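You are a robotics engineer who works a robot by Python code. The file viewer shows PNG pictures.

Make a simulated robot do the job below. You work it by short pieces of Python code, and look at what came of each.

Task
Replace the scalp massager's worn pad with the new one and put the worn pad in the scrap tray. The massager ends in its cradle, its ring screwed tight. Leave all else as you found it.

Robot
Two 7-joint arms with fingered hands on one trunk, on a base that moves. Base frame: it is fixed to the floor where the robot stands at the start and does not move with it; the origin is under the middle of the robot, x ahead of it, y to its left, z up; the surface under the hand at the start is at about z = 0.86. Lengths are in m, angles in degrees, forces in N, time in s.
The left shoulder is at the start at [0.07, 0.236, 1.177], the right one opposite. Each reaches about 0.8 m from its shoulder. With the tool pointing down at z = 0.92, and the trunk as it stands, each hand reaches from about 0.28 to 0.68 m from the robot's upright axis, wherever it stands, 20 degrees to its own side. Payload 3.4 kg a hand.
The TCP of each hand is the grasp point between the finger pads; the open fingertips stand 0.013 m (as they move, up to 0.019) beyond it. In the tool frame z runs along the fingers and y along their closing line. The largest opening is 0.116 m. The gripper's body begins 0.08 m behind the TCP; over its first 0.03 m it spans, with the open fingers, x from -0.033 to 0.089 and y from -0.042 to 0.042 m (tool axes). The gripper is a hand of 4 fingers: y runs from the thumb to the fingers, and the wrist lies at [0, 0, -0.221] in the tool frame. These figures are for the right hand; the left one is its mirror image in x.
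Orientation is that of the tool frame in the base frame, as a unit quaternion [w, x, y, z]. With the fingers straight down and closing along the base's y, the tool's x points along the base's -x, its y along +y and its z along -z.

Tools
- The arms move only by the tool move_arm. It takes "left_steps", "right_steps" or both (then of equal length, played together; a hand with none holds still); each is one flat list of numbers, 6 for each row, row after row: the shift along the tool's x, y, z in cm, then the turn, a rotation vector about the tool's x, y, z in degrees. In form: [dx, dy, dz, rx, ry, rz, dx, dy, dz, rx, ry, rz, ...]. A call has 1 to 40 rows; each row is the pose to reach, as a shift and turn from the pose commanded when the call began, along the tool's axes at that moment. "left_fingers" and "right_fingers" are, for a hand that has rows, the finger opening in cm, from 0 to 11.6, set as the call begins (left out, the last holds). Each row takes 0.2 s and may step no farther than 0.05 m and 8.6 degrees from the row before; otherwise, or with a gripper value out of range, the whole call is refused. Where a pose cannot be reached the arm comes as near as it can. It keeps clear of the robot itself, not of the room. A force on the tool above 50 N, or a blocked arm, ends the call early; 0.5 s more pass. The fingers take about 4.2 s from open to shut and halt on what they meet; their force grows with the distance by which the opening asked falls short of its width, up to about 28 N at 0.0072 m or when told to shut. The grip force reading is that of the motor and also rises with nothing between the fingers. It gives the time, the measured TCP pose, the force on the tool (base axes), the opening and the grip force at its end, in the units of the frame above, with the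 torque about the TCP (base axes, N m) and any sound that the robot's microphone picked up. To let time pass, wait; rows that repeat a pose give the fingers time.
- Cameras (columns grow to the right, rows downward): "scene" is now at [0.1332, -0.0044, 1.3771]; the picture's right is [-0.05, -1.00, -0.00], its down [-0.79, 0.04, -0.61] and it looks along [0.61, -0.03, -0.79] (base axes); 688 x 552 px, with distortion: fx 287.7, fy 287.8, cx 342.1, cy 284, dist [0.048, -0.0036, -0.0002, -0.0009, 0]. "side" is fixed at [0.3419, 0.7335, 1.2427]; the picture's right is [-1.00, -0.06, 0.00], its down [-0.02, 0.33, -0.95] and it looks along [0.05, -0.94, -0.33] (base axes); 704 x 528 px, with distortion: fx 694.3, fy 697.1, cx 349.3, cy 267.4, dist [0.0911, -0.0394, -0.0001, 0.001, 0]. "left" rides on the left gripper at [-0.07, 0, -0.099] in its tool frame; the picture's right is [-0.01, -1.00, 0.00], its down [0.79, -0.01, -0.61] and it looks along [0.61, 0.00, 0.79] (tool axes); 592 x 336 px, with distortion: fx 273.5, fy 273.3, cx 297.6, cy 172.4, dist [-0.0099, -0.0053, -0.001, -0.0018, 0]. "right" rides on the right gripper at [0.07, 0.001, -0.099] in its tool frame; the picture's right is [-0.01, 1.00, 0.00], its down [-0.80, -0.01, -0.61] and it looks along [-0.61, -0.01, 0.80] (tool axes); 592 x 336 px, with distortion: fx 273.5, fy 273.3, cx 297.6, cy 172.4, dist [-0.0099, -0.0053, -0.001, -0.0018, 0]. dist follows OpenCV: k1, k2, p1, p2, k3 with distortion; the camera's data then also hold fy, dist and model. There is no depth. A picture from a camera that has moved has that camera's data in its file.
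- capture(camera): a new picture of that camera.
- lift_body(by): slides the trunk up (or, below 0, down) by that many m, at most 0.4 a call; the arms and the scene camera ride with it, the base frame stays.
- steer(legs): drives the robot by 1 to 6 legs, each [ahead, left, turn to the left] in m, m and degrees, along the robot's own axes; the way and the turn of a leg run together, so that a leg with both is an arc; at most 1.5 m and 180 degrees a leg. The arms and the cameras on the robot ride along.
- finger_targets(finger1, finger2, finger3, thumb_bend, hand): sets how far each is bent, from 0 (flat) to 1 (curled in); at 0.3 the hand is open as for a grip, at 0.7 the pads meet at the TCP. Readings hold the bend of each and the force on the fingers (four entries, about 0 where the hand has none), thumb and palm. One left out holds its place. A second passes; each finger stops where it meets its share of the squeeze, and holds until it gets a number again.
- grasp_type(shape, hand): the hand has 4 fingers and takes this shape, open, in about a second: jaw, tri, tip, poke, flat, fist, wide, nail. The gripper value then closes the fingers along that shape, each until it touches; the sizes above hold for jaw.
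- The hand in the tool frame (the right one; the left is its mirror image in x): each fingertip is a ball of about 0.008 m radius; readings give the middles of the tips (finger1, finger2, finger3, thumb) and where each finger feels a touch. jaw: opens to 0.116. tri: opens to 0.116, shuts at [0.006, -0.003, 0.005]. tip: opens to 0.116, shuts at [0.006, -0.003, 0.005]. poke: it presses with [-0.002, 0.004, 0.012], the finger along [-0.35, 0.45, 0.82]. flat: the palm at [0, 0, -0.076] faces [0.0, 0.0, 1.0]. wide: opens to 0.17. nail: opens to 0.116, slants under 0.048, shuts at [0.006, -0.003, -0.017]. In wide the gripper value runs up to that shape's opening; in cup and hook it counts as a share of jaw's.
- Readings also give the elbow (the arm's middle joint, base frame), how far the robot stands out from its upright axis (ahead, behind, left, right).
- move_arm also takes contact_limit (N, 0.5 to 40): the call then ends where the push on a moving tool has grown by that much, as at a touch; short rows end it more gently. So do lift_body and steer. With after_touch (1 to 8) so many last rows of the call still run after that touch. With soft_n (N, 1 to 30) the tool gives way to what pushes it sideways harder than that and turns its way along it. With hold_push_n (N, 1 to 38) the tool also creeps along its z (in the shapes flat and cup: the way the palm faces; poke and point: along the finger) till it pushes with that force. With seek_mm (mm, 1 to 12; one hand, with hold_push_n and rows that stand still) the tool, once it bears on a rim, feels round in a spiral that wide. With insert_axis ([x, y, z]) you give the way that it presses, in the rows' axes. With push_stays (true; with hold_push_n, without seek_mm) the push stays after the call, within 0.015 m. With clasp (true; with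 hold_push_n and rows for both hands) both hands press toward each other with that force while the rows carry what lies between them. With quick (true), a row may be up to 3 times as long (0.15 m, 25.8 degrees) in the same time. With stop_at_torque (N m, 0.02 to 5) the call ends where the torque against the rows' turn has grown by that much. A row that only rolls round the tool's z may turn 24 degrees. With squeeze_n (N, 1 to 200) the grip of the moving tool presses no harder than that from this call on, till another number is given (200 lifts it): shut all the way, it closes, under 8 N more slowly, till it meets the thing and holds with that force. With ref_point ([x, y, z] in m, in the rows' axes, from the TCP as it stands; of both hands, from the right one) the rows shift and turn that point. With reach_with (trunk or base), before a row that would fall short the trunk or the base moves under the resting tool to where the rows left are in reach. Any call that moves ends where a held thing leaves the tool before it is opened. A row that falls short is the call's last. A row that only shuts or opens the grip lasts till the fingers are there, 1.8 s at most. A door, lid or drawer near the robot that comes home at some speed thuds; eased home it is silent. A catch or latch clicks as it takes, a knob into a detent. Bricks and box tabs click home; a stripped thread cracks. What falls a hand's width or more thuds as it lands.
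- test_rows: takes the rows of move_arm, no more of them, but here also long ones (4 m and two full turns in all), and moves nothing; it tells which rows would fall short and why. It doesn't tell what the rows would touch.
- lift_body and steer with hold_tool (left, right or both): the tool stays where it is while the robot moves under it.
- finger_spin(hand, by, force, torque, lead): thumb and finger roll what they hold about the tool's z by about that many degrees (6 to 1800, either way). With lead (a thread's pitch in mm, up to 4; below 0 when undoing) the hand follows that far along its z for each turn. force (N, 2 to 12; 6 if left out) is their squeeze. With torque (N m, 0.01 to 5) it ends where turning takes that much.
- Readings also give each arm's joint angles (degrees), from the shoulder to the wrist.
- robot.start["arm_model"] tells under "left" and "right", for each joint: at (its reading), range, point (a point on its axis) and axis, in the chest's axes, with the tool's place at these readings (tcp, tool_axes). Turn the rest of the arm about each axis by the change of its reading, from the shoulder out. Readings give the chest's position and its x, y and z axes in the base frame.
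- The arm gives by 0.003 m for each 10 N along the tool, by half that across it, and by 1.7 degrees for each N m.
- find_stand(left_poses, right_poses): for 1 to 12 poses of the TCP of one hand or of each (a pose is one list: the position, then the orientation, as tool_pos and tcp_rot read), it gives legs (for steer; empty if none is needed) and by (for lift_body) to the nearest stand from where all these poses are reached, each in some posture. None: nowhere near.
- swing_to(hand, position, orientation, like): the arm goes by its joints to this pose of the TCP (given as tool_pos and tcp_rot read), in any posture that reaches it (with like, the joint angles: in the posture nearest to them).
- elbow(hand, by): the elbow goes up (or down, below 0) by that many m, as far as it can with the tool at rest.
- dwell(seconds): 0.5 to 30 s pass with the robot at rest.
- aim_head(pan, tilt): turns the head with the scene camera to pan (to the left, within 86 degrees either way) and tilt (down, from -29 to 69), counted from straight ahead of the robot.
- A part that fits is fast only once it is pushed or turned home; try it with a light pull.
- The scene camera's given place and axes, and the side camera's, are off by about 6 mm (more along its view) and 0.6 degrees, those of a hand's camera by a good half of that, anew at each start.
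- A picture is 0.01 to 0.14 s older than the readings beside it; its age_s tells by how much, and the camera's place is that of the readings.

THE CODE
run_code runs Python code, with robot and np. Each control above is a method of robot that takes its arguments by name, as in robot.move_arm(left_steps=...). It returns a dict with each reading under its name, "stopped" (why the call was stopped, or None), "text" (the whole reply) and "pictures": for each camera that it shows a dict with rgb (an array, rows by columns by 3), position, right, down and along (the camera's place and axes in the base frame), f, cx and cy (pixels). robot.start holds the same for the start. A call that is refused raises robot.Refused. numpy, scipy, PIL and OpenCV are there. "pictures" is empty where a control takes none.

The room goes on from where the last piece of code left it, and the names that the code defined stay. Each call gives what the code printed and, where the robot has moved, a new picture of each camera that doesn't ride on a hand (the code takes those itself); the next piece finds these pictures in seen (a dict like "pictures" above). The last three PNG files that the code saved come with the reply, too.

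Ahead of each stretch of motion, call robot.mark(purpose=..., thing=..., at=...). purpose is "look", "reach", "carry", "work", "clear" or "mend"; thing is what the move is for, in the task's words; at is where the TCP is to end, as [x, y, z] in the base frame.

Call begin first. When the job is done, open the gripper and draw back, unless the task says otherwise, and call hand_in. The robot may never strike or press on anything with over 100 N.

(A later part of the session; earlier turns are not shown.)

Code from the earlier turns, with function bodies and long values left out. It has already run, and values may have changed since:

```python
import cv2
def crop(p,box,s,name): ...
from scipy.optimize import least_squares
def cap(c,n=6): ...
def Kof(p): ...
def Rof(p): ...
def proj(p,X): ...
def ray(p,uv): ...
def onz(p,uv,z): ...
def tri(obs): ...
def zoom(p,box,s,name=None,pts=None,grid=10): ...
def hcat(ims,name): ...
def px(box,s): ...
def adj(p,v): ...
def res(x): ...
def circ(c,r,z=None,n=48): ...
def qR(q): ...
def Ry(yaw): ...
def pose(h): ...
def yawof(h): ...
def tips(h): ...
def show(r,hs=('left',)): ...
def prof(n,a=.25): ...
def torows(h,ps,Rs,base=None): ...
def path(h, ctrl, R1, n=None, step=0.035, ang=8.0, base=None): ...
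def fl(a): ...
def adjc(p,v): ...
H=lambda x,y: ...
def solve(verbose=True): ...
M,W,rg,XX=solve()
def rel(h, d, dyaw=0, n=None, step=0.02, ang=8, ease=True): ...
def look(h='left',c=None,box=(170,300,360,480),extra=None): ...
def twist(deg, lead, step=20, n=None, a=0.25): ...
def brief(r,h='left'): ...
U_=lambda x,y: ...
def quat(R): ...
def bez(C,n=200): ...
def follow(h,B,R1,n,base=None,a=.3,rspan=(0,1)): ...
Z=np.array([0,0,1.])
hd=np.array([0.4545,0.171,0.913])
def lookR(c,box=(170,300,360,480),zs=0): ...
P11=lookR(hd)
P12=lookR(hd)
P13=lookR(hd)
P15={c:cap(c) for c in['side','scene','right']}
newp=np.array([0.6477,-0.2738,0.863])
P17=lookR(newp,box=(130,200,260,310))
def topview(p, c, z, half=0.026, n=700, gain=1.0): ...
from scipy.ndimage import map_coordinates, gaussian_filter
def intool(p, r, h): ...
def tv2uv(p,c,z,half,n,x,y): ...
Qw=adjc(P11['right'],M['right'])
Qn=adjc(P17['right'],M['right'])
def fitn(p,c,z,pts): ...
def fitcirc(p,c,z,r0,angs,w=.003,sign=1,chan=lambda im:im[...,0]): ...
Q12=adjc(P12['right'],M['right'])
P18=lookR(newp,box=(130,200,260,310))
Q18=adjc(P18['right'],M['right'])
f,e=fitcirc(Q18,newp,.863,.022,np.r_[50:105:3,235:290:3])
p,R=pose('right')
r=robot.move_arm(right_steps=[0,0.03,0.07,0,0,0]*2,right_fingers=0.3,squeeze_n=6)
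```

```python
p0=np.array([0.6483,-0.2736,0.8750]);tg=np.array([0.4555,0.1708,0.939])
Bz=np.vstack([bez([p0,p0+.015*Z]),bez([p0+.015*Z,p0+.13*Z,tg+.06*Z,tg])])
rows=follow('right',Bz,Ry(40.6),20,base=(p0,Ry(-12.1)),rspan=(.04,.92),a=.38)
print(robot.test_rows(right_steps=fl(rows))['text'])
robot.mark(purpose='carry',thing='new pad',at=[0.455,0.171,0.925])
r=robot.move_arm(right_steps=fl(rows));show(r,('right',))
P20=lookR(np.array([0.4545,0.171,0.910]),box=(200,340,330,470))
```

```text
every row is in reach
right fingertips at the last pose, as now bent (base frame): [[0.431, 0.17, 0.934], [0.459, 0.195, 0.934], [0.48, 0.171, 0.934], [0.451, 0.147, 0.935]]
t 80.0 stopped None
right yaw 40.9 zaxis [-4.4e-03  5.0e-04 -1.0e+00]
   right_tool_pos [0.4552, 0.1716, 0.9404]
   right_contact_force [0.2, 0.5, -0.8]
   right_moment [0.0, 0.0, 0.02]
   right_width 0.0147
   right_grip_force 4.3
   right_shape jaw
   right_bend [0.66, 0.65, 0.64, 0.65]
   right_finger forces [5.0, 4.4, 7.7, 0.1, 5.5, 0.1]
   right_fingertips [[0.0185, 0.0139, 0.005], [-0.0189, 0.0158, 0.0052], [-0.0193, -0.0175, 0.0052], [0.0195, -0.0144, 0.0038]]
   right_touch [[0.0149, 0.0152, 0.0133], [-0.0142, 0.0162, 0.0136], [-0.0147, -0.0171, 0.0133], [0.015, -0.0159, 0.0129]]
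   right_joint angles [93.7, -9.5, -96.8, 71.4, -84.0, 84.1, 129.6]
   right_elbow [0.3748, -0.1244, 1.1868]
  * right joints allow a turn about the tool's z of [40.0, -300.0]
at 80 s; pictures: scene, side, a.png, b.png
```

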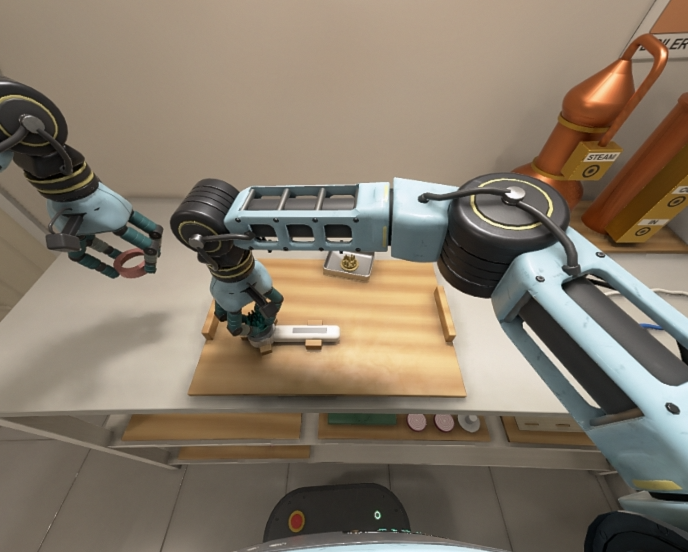

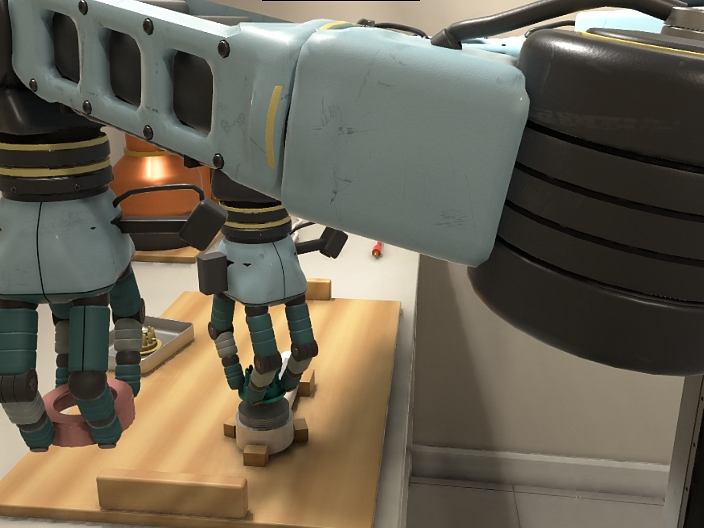

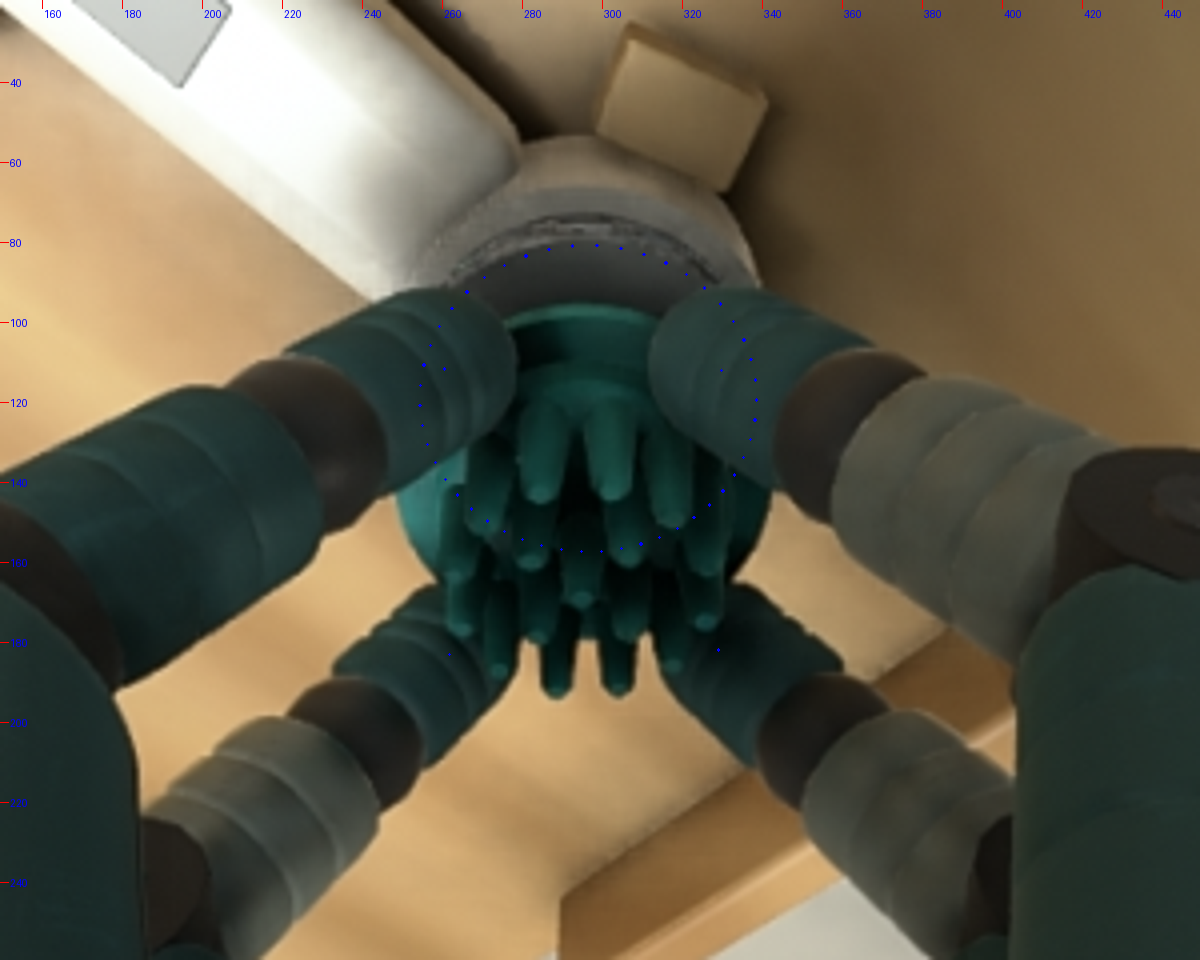

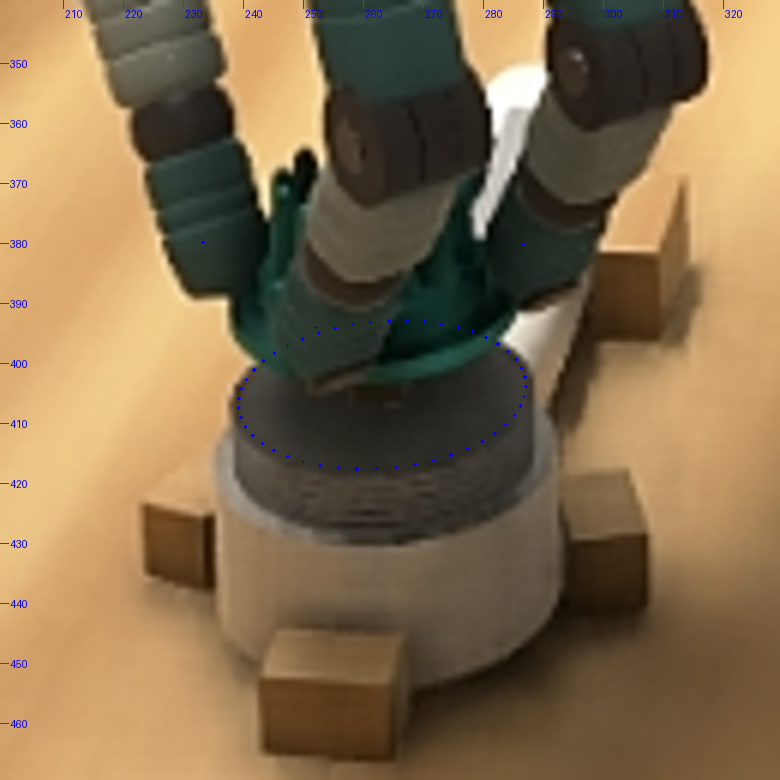

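```python
K4=px((150,20),4)
Q20=adjc(P20['right'],M['right']);Q12=adjc(P12['right'],M['right'])
def patchshift(pa,pb,c,z,half):
    a=np.array(topview(pa,c,z,half,200).convert('L'),np.float32);b=np.array(topview(pb,c,z,half,200).convert('L'),np.float32)
    def hp(x):
        x=np.log(x+10);return cv2.GaussianBlur(x,(0,0),2)-cv2.GaussianBlur(x,(0,0),7)
    a,b=hp(a),hp(b);m=25
    cc=cv2.matchTemplate(b,a[m:-m,m:-m],cv2.TM_CCOEFF_NORMED);i,j=np.unravel_index(cc.argmax(),cc.shape)
    return -np.array([i-m,j-m])*2*half/199,cc.max()
for nm,uv,z,half in[('block',K4(700,150),.885,.018),('strip',K4(170,120),.896,.014),('shoulder',K4(590,270),.900,.009)]:
    print(nm,patchshift(Q12,Q20,onz(Q12,uv,z),z,half))
hcat([topview(Q12,hd,.931,.03,gain=1.8),topview(Q20,hd,.931+.9404-.9242-.0005,.03,gain=2.2)],'a.png')
Qs=adjc(P20['side'],M['side'])
hcat([zoom(P12['side'],(225,360,305,440),9),zoom(Qs,(225,360,305,440),9,pts=circ([.4545,.171,.9278],.022))],'b.png')
```

```text
block (array([-0.00072362,  0.        ]), np.float32(0.94508487))
strip (array([-0.00056281, -0.00028141]), np.float32(0.8505819))
shoulder (array([-1.44723618e-03,  9.04522613e-05]), np.float32(0.4504988))
at 80 s; pictures: a.png, b.png
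```

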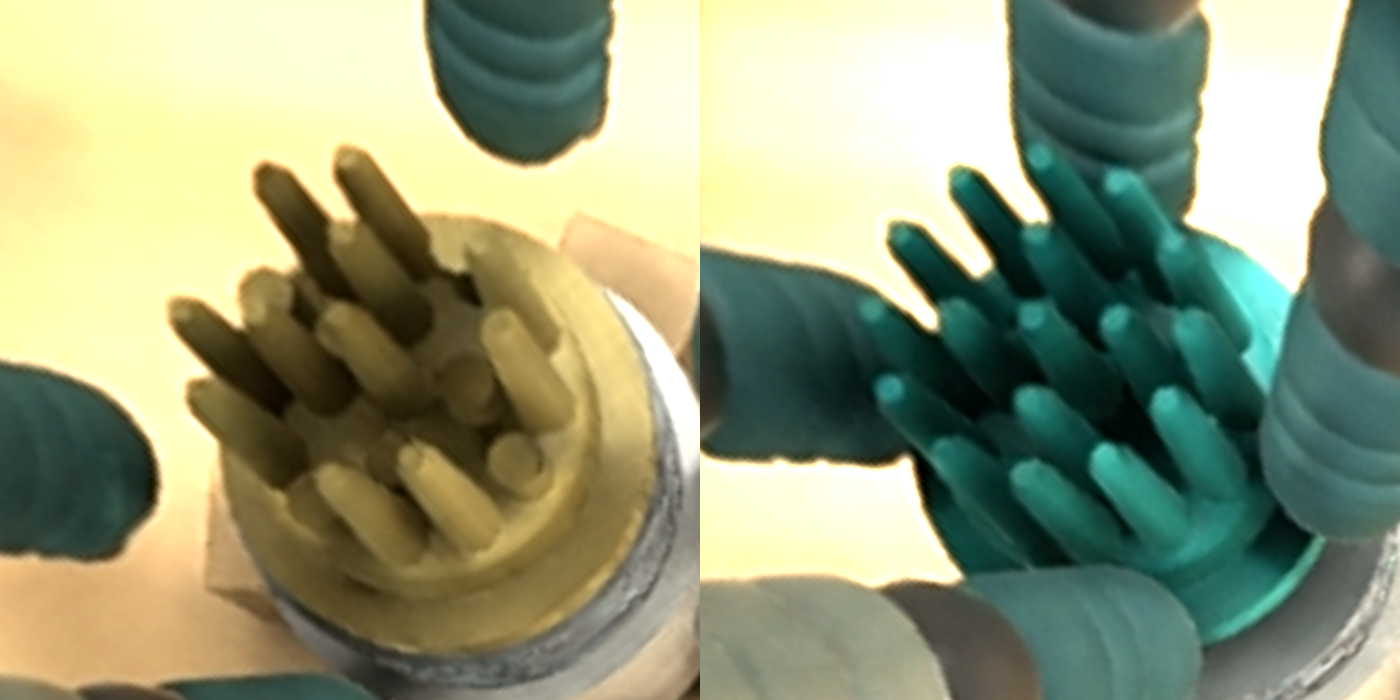

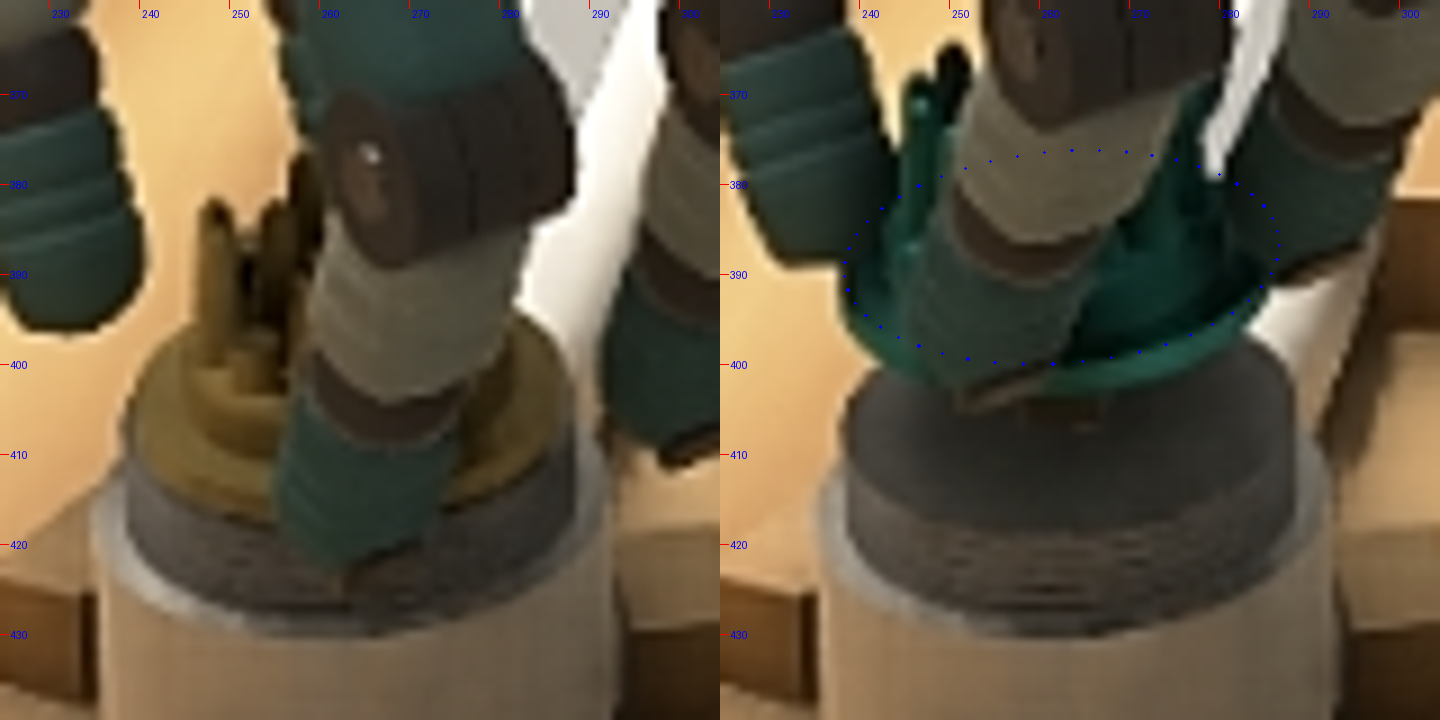

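```python
R0=Ry(yawof('right'));dxy=R0.inv().apply([-0.0006,-0.0007,0])*100
rows=[[dxy[0]*k,dxy[1]*k,z,0,0,0] for k,z in[(.6,.35),(1,.7),(1,.95),(1,1.12),(1,1.27),(1,1.4),(1,1.5),(1,1.58)]]
robot.mark(purpose='carry',thing='new pad',at=[0.4546,0.171,0.925])
r=robot.move_arm(right_steps=fl(rows),contact_limit=4);show(r,('right',))
P21=lookR(np.array([0.4545,0.171,0.913]),box=(200,340,330,470))
hcat([zoom(P13['side'],(225,360,305,440),9),zoom(P21['side'],(225,360,305,440),9)],'c.png')
```

```text
t 81.7 stopped stopped in row 6 (right hand): the force on the tool changed by as much as was asked; the commanded pose now lies on the row's line, as far along as the tool got
right yaw 40.7 zaxis [-4.4e-03  5.0e-04 -1.0e+00]
   right_tool_pos [0.4545, 0.1687, 0.9299]
   right_contact_force [-0.4, 0.5, -0.4]
   right_moment [0.0, 0.02, -0.03]
   right_width 0.0153
   right_grip_force 5.9
   right_shape jaw
   right_bend [0.65, 0.65, 0.64, 0.64]
   right_finger forces [6.4, 6.5, 9.3, 0.0, 7.3, 0.0]
   right_fingertips [[0.0185, 0.0139, 0.005], [-0.0189, 0.0158, 0.0052], [-0.0188, -0.0159, 0.0049], [0.0195, -0.0144, 0.0038]]
   right_touch [[0.0145, 0.0152, 0.014], [-0.0131, 0.0158, 0.0127], [-0.0134, -0.0174, 0.013], [0.0151, -0.015, 0.0122]]
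   right_joint angles [92.8, -9.0, -97.7, 72.1, -84.7, 83.0, 129.8]
   right_elbow [0.3747, -0.1264, 1.187]
  * right joints allow a turn about the tool's z of [40.0, -300.0]
  * stopped in row 6 (right hand) the force on the tool changed by as much as was asked; the commanded pose now lies on the row's line, as far along as the tool got
at 82 s; pictures: scene, side, a.png, b.png, c.png
```

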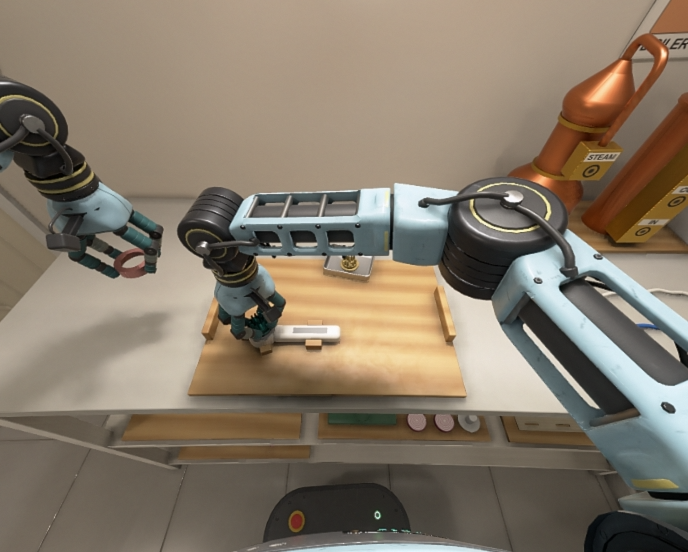

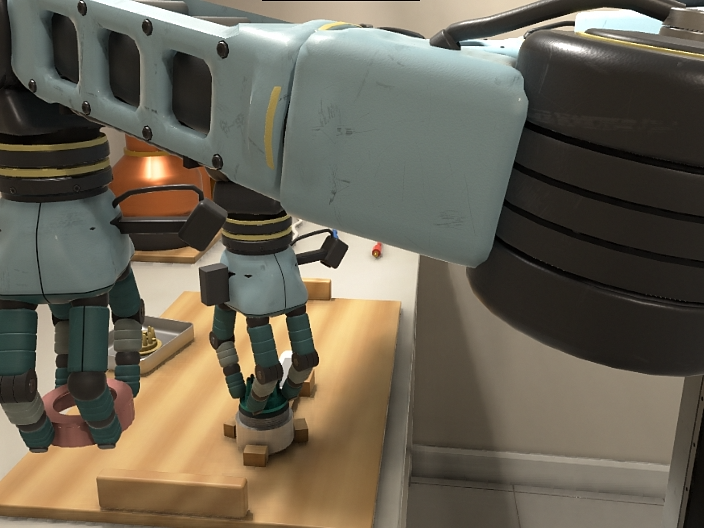

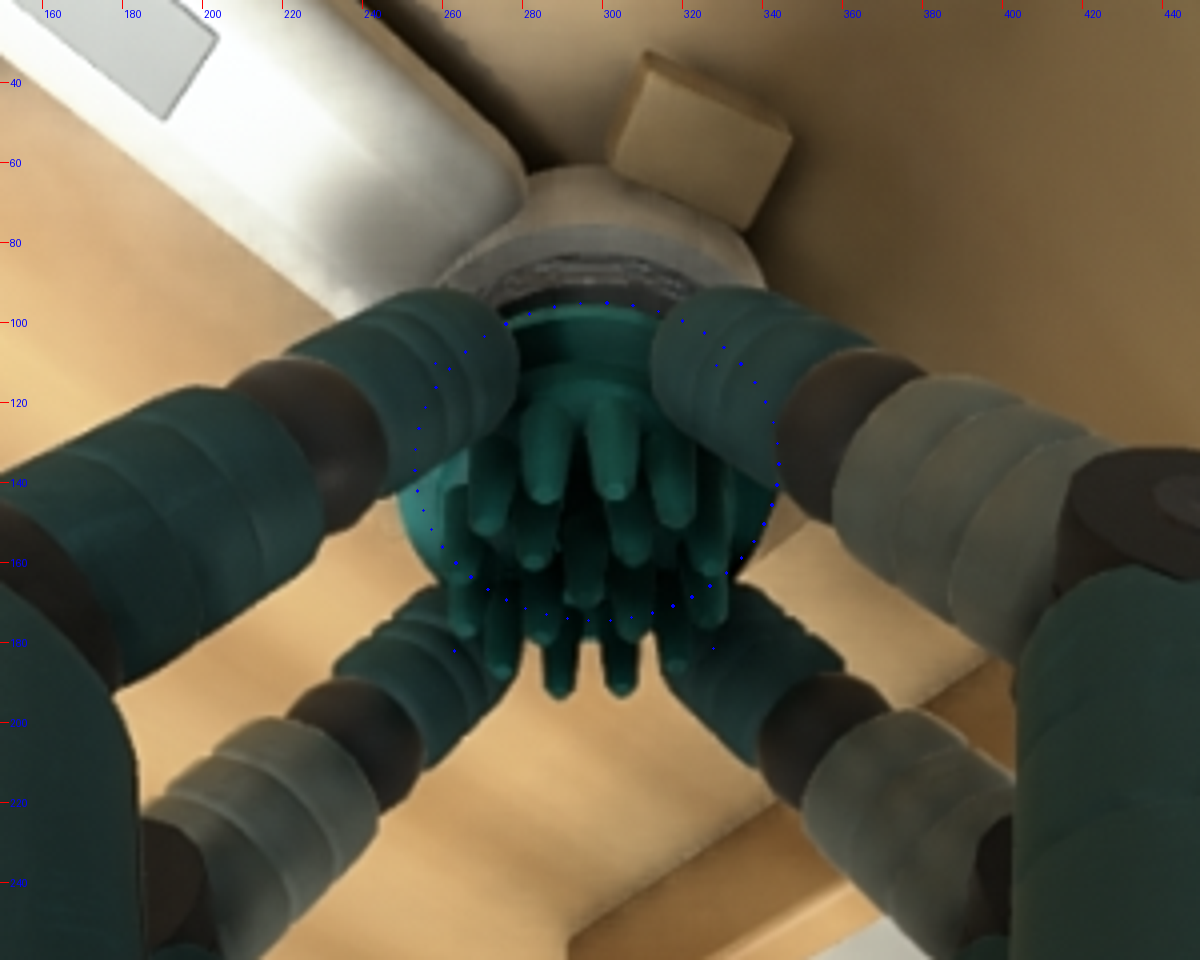

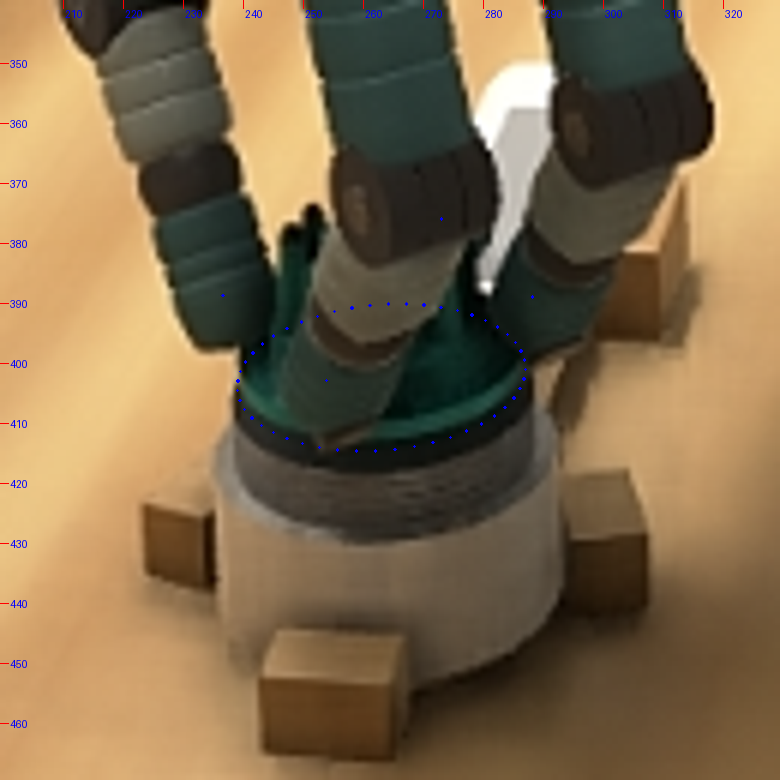

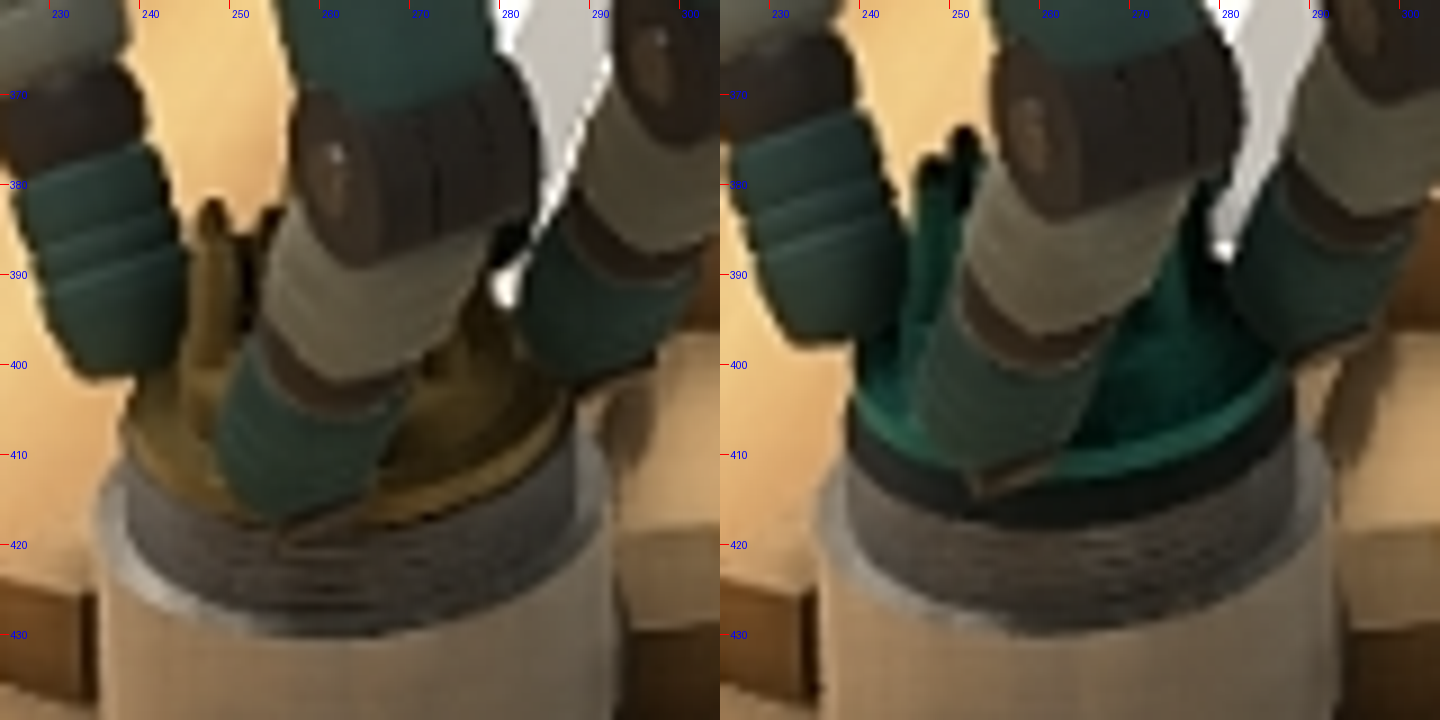

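```python
P21['right']=cap('right',10);P21['side']=cap('side',10)
Q21=adjc(P21['right'],M['right'])
for nm,uv,z,half in[('block',K4(700,150),.885,.018),('strip',K4(170,120),.896,.014),('shoulder',K4(590,270),.900,.009),('neckjoin',K4(500,230),.890,.012)]:
    print(nm,patchshift(Q12,Q21,onz(Q12,uv,z),z,half))
hcat([topview(Q12,hd,.931,.03,gain=1.8),topview(Q21,hd,.931+.9299-.9242-.0005,.03,gain=2.2)],'a.png')
hcat([topview(Q12,hd+[-.015,-.012,0],.900,.025,gain=1.8),topview(Q21,hd+[-.015,-.012,0],.900,.025,gain=1.8)],'b.png')
Qs15=adjc(P15['side'],M['side']);Qc15=adjc(P15['scene'],M['scene'])
hcat([topview(Qs15,hd,.9145,.012,gain=1.2),topview(Qc15,hd,.9145,.012,gain=1.2)],'c.png')
```

```text
block (array([-0.00126633,  0.00054271]), np.float32(0.9417964))
strip (array([-0.00112563, -0.00028141]), np.float32(0.9710111))
shoulder (array([-1.71859296e-03,  9.04522613e-05]), np.float32(0.432016))
neckjoin (array([-0.00096482, -0.00024121]), np.float32(0.8849267))
at 82 s; pictures: a.png, b.png, c.png
```

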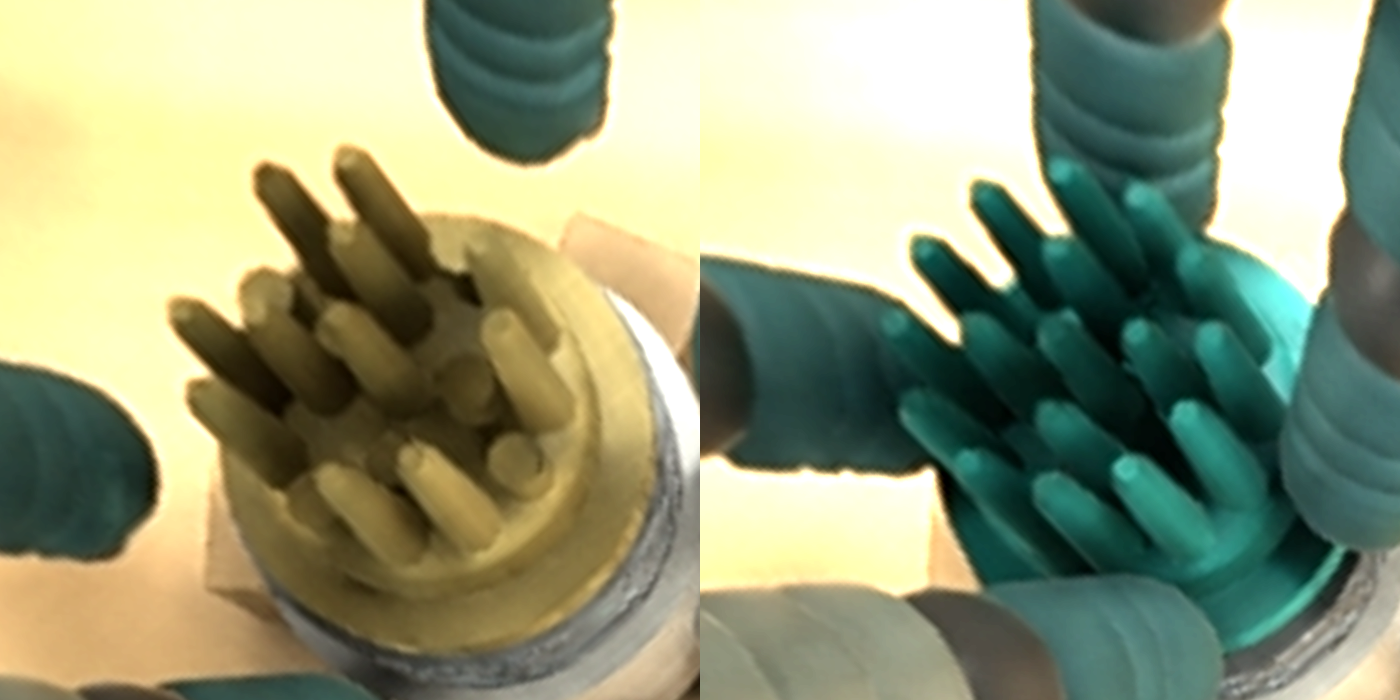

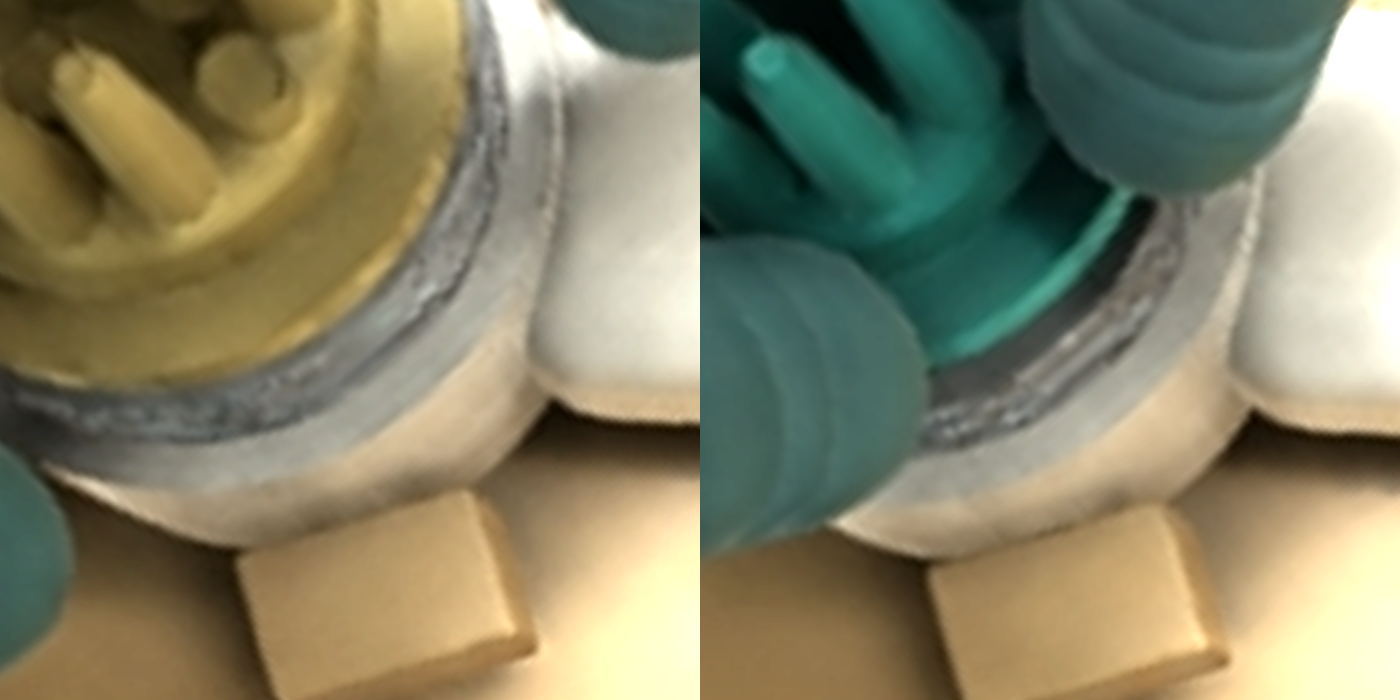

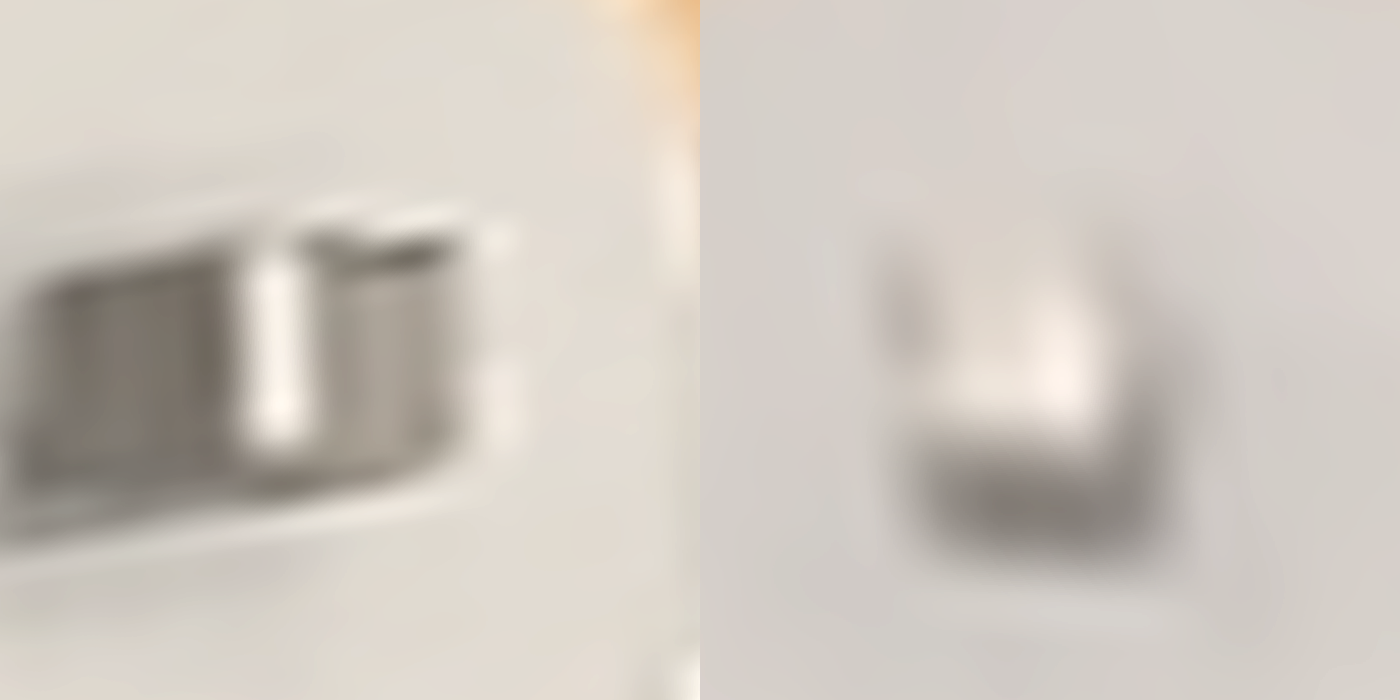

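```python
R0=Ry(yawof('right'));dxy=R0.inv().apply([0.0002,0.0010,0])*100
rows=[[dxy[0]*k,dxy[1]*k,z,0,0,0] for k,z in[(1,0),(1,.04),(1,.12),(1,.22),(1,.32),(1,.42),(1,.5),(1,.56)]]
robot.mark(purpose='work',thing='new pad',at=[0.4546,0.171,0.925])
r=robot.move_arm(right_steps=fl(rows),contact_limit=5);show(r,('right',))
P22=lookR(np.array([0.4545,0.171,0.913]),box=(200,340,330,470))
hcat([zoom(P13['side'],(225,360,305,440),9),zoom(P22['side'],(225,360,305,440),9)],'c.png')
```

```text
t 84.0 stopped None
right yaw 40.9 zaxis [-0.0026  0.0012 -1.    ]
   right_tool_pos [0.4562, 0.1707, 0.9251]
   right_contact_force [-0.8, -0.5, 3.6]
   right_moment [0.05, -0.06, 0.0]
   right_width 0.0146
   right_grip_force 5.5
   right_shape jaw
   right_bend [0.66, 0.65, 0.64, 0.65]
   right_finger forces [6.2, 6.7, 10.1, 0.1, 7.3, 0.0]
   right_fingertips [[0.0185, 0.0139, 0.005], [-0.0189, 0.0158, 0.0052], [-0.0188, -0.0159, 0.0049], [0.0195, -0.0144, 0.0038]]
   right_touch [[0.0139, 0.0155, 0.0146], [-0.0142, 0.0158, 0.0135], [-0.0143, -0.0177, 0.0133], [0.0156, -0.0151, 0.0133]]
   right_joint angles [92.3, -9.6, -98.2, 71.1, -85.0, 82.6, 129.4]
   right_elbow [0.3752, -0.1273, 1.1812]
  * right joints allow a turn about the tool's z of [40.0, -300.0]
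at 84 s; pictures: scene, side, a.png, b.png, c.png
```

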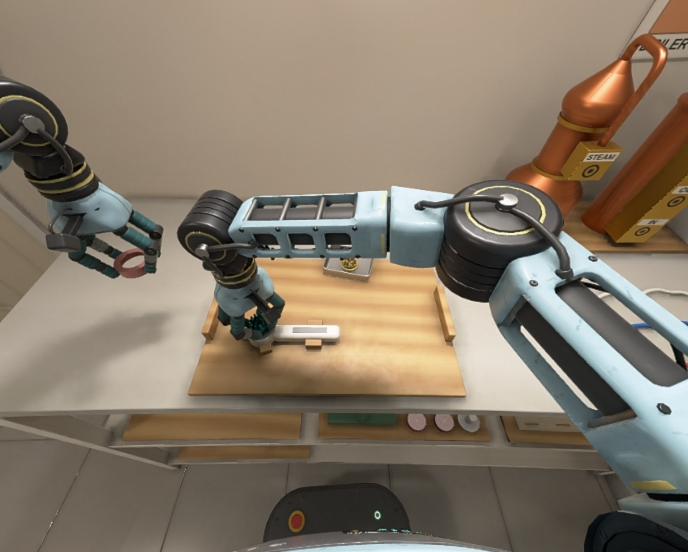

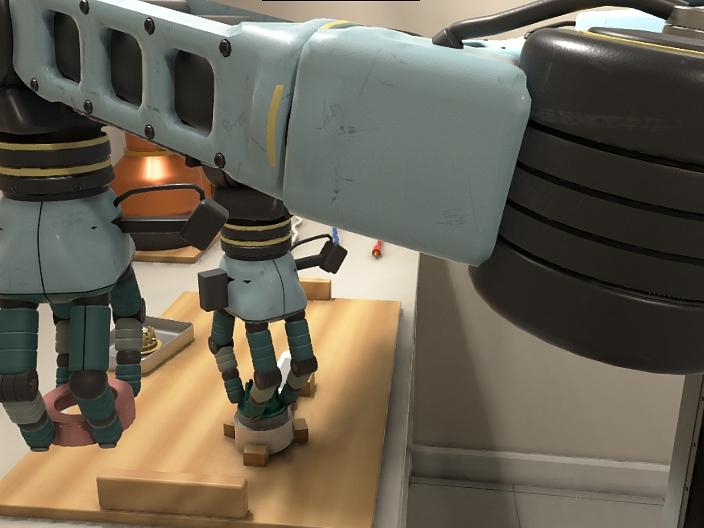

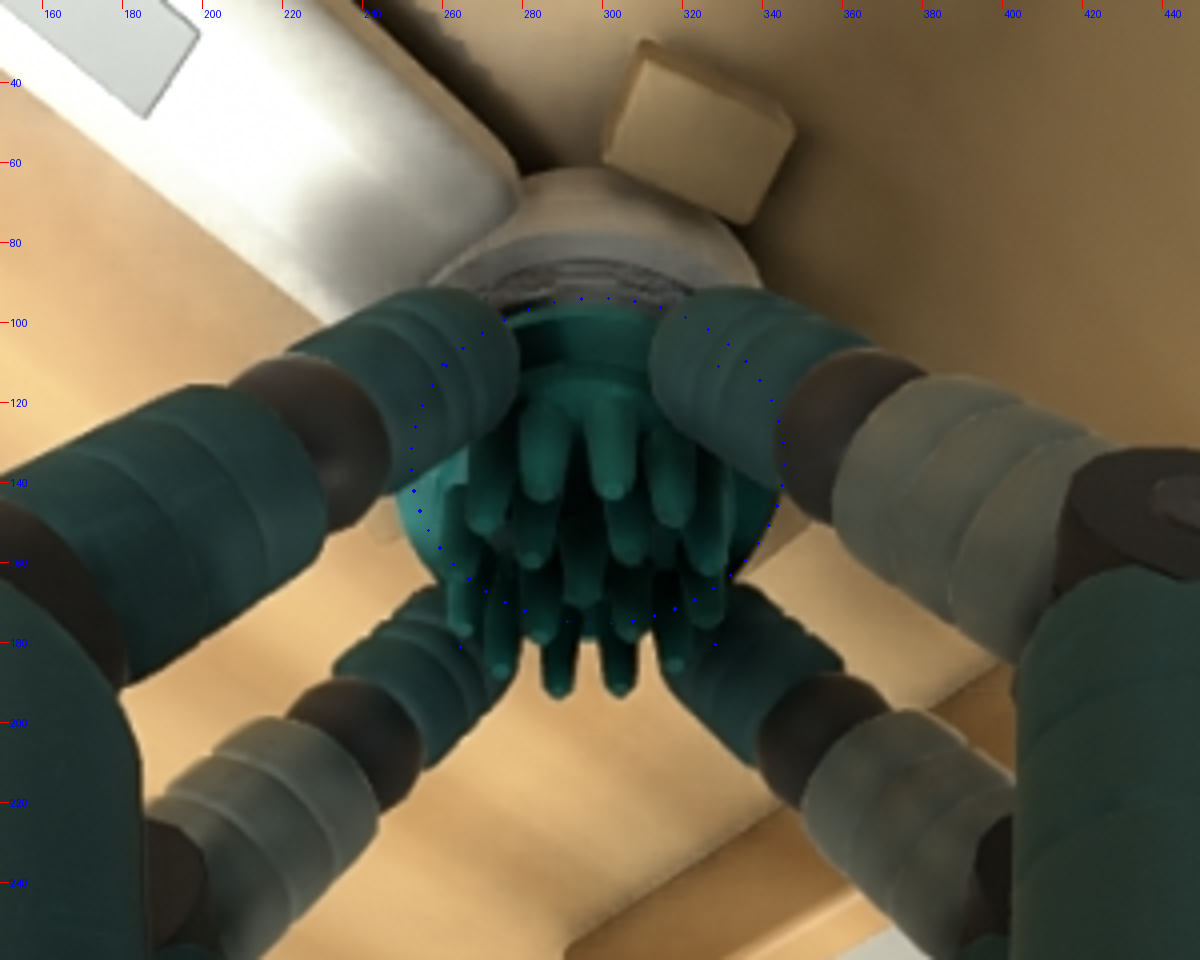

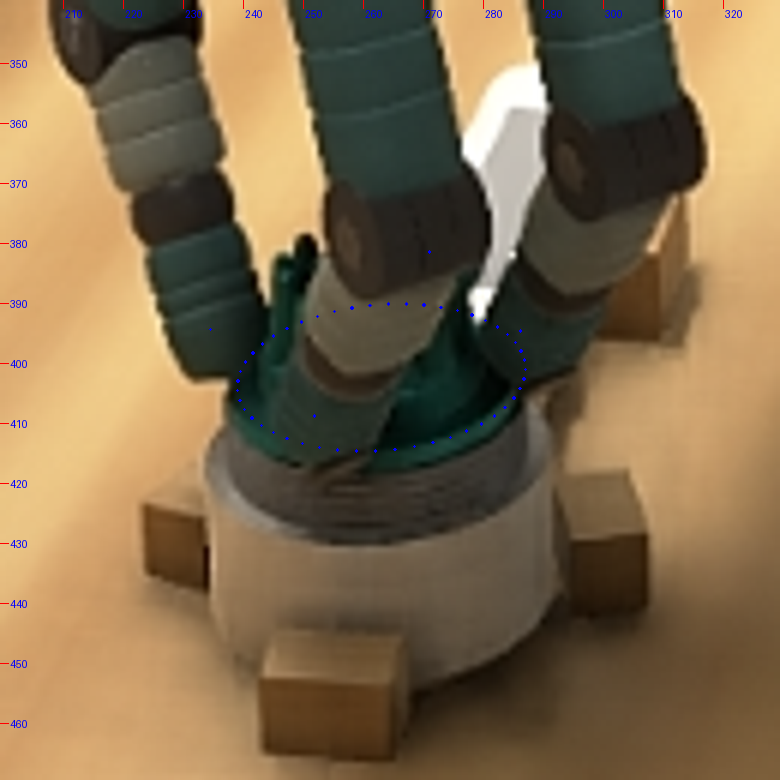

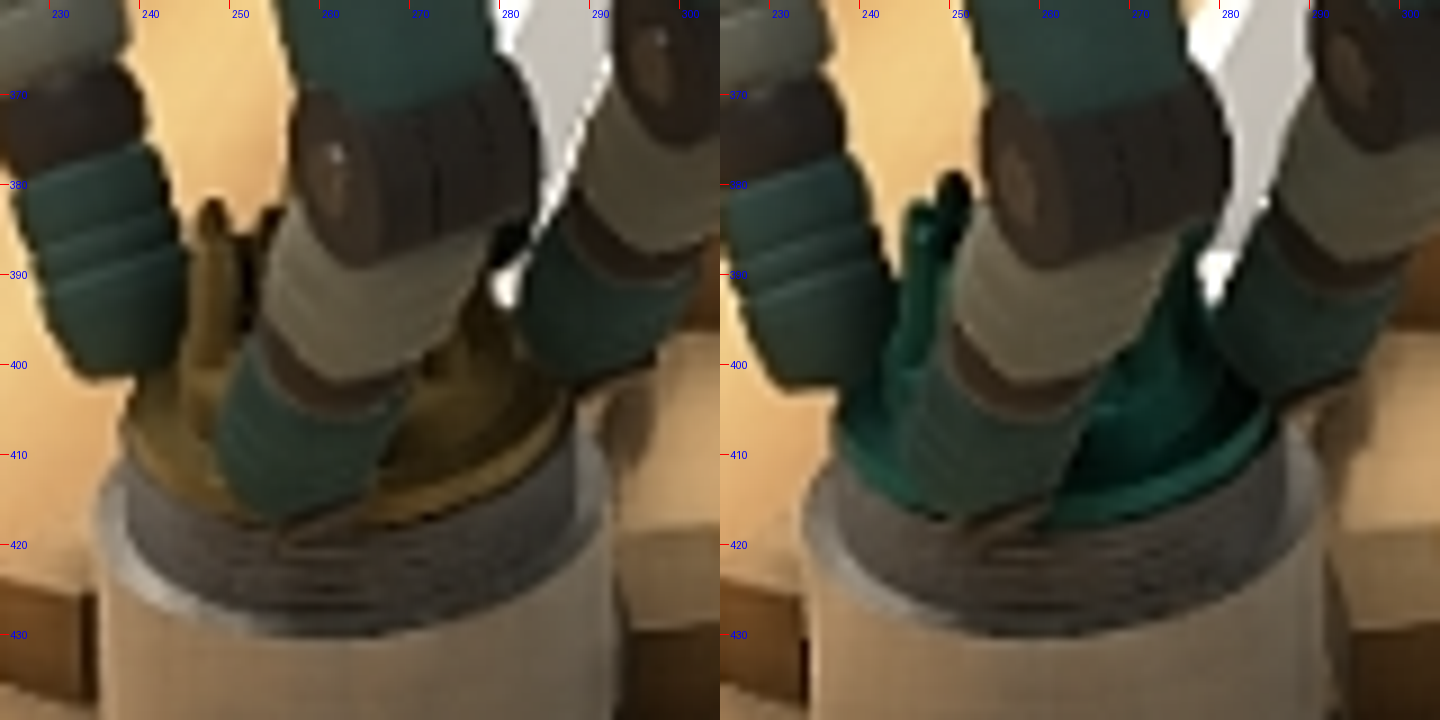

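```python
rpark=np.array([0.50,-0.20,1.06])
robot.mark(purpose='clear',thing='new pad',at=fl(rpark))
brief(robot.move_arm(right_steps=[0,0,-0.09,0,0,0],right_fingers=3.4),'right')
P23=lookR(np.array([0.4557,0.171,0.913]),box=(200,340,330,470))
```

```text
t 85.8 None pos [0.455, 0.1706, 0.9253] yaw 40.9 j7 129.6 F [-0.2, 0.6, -0.5] None M [0.0, 0.04, 0.01] w 0.0334 [0.0, 0.0, 0.0, 0.0, 0.0, 0.1]
at 86 s; pictures: scene, side, a.png, b.png
```

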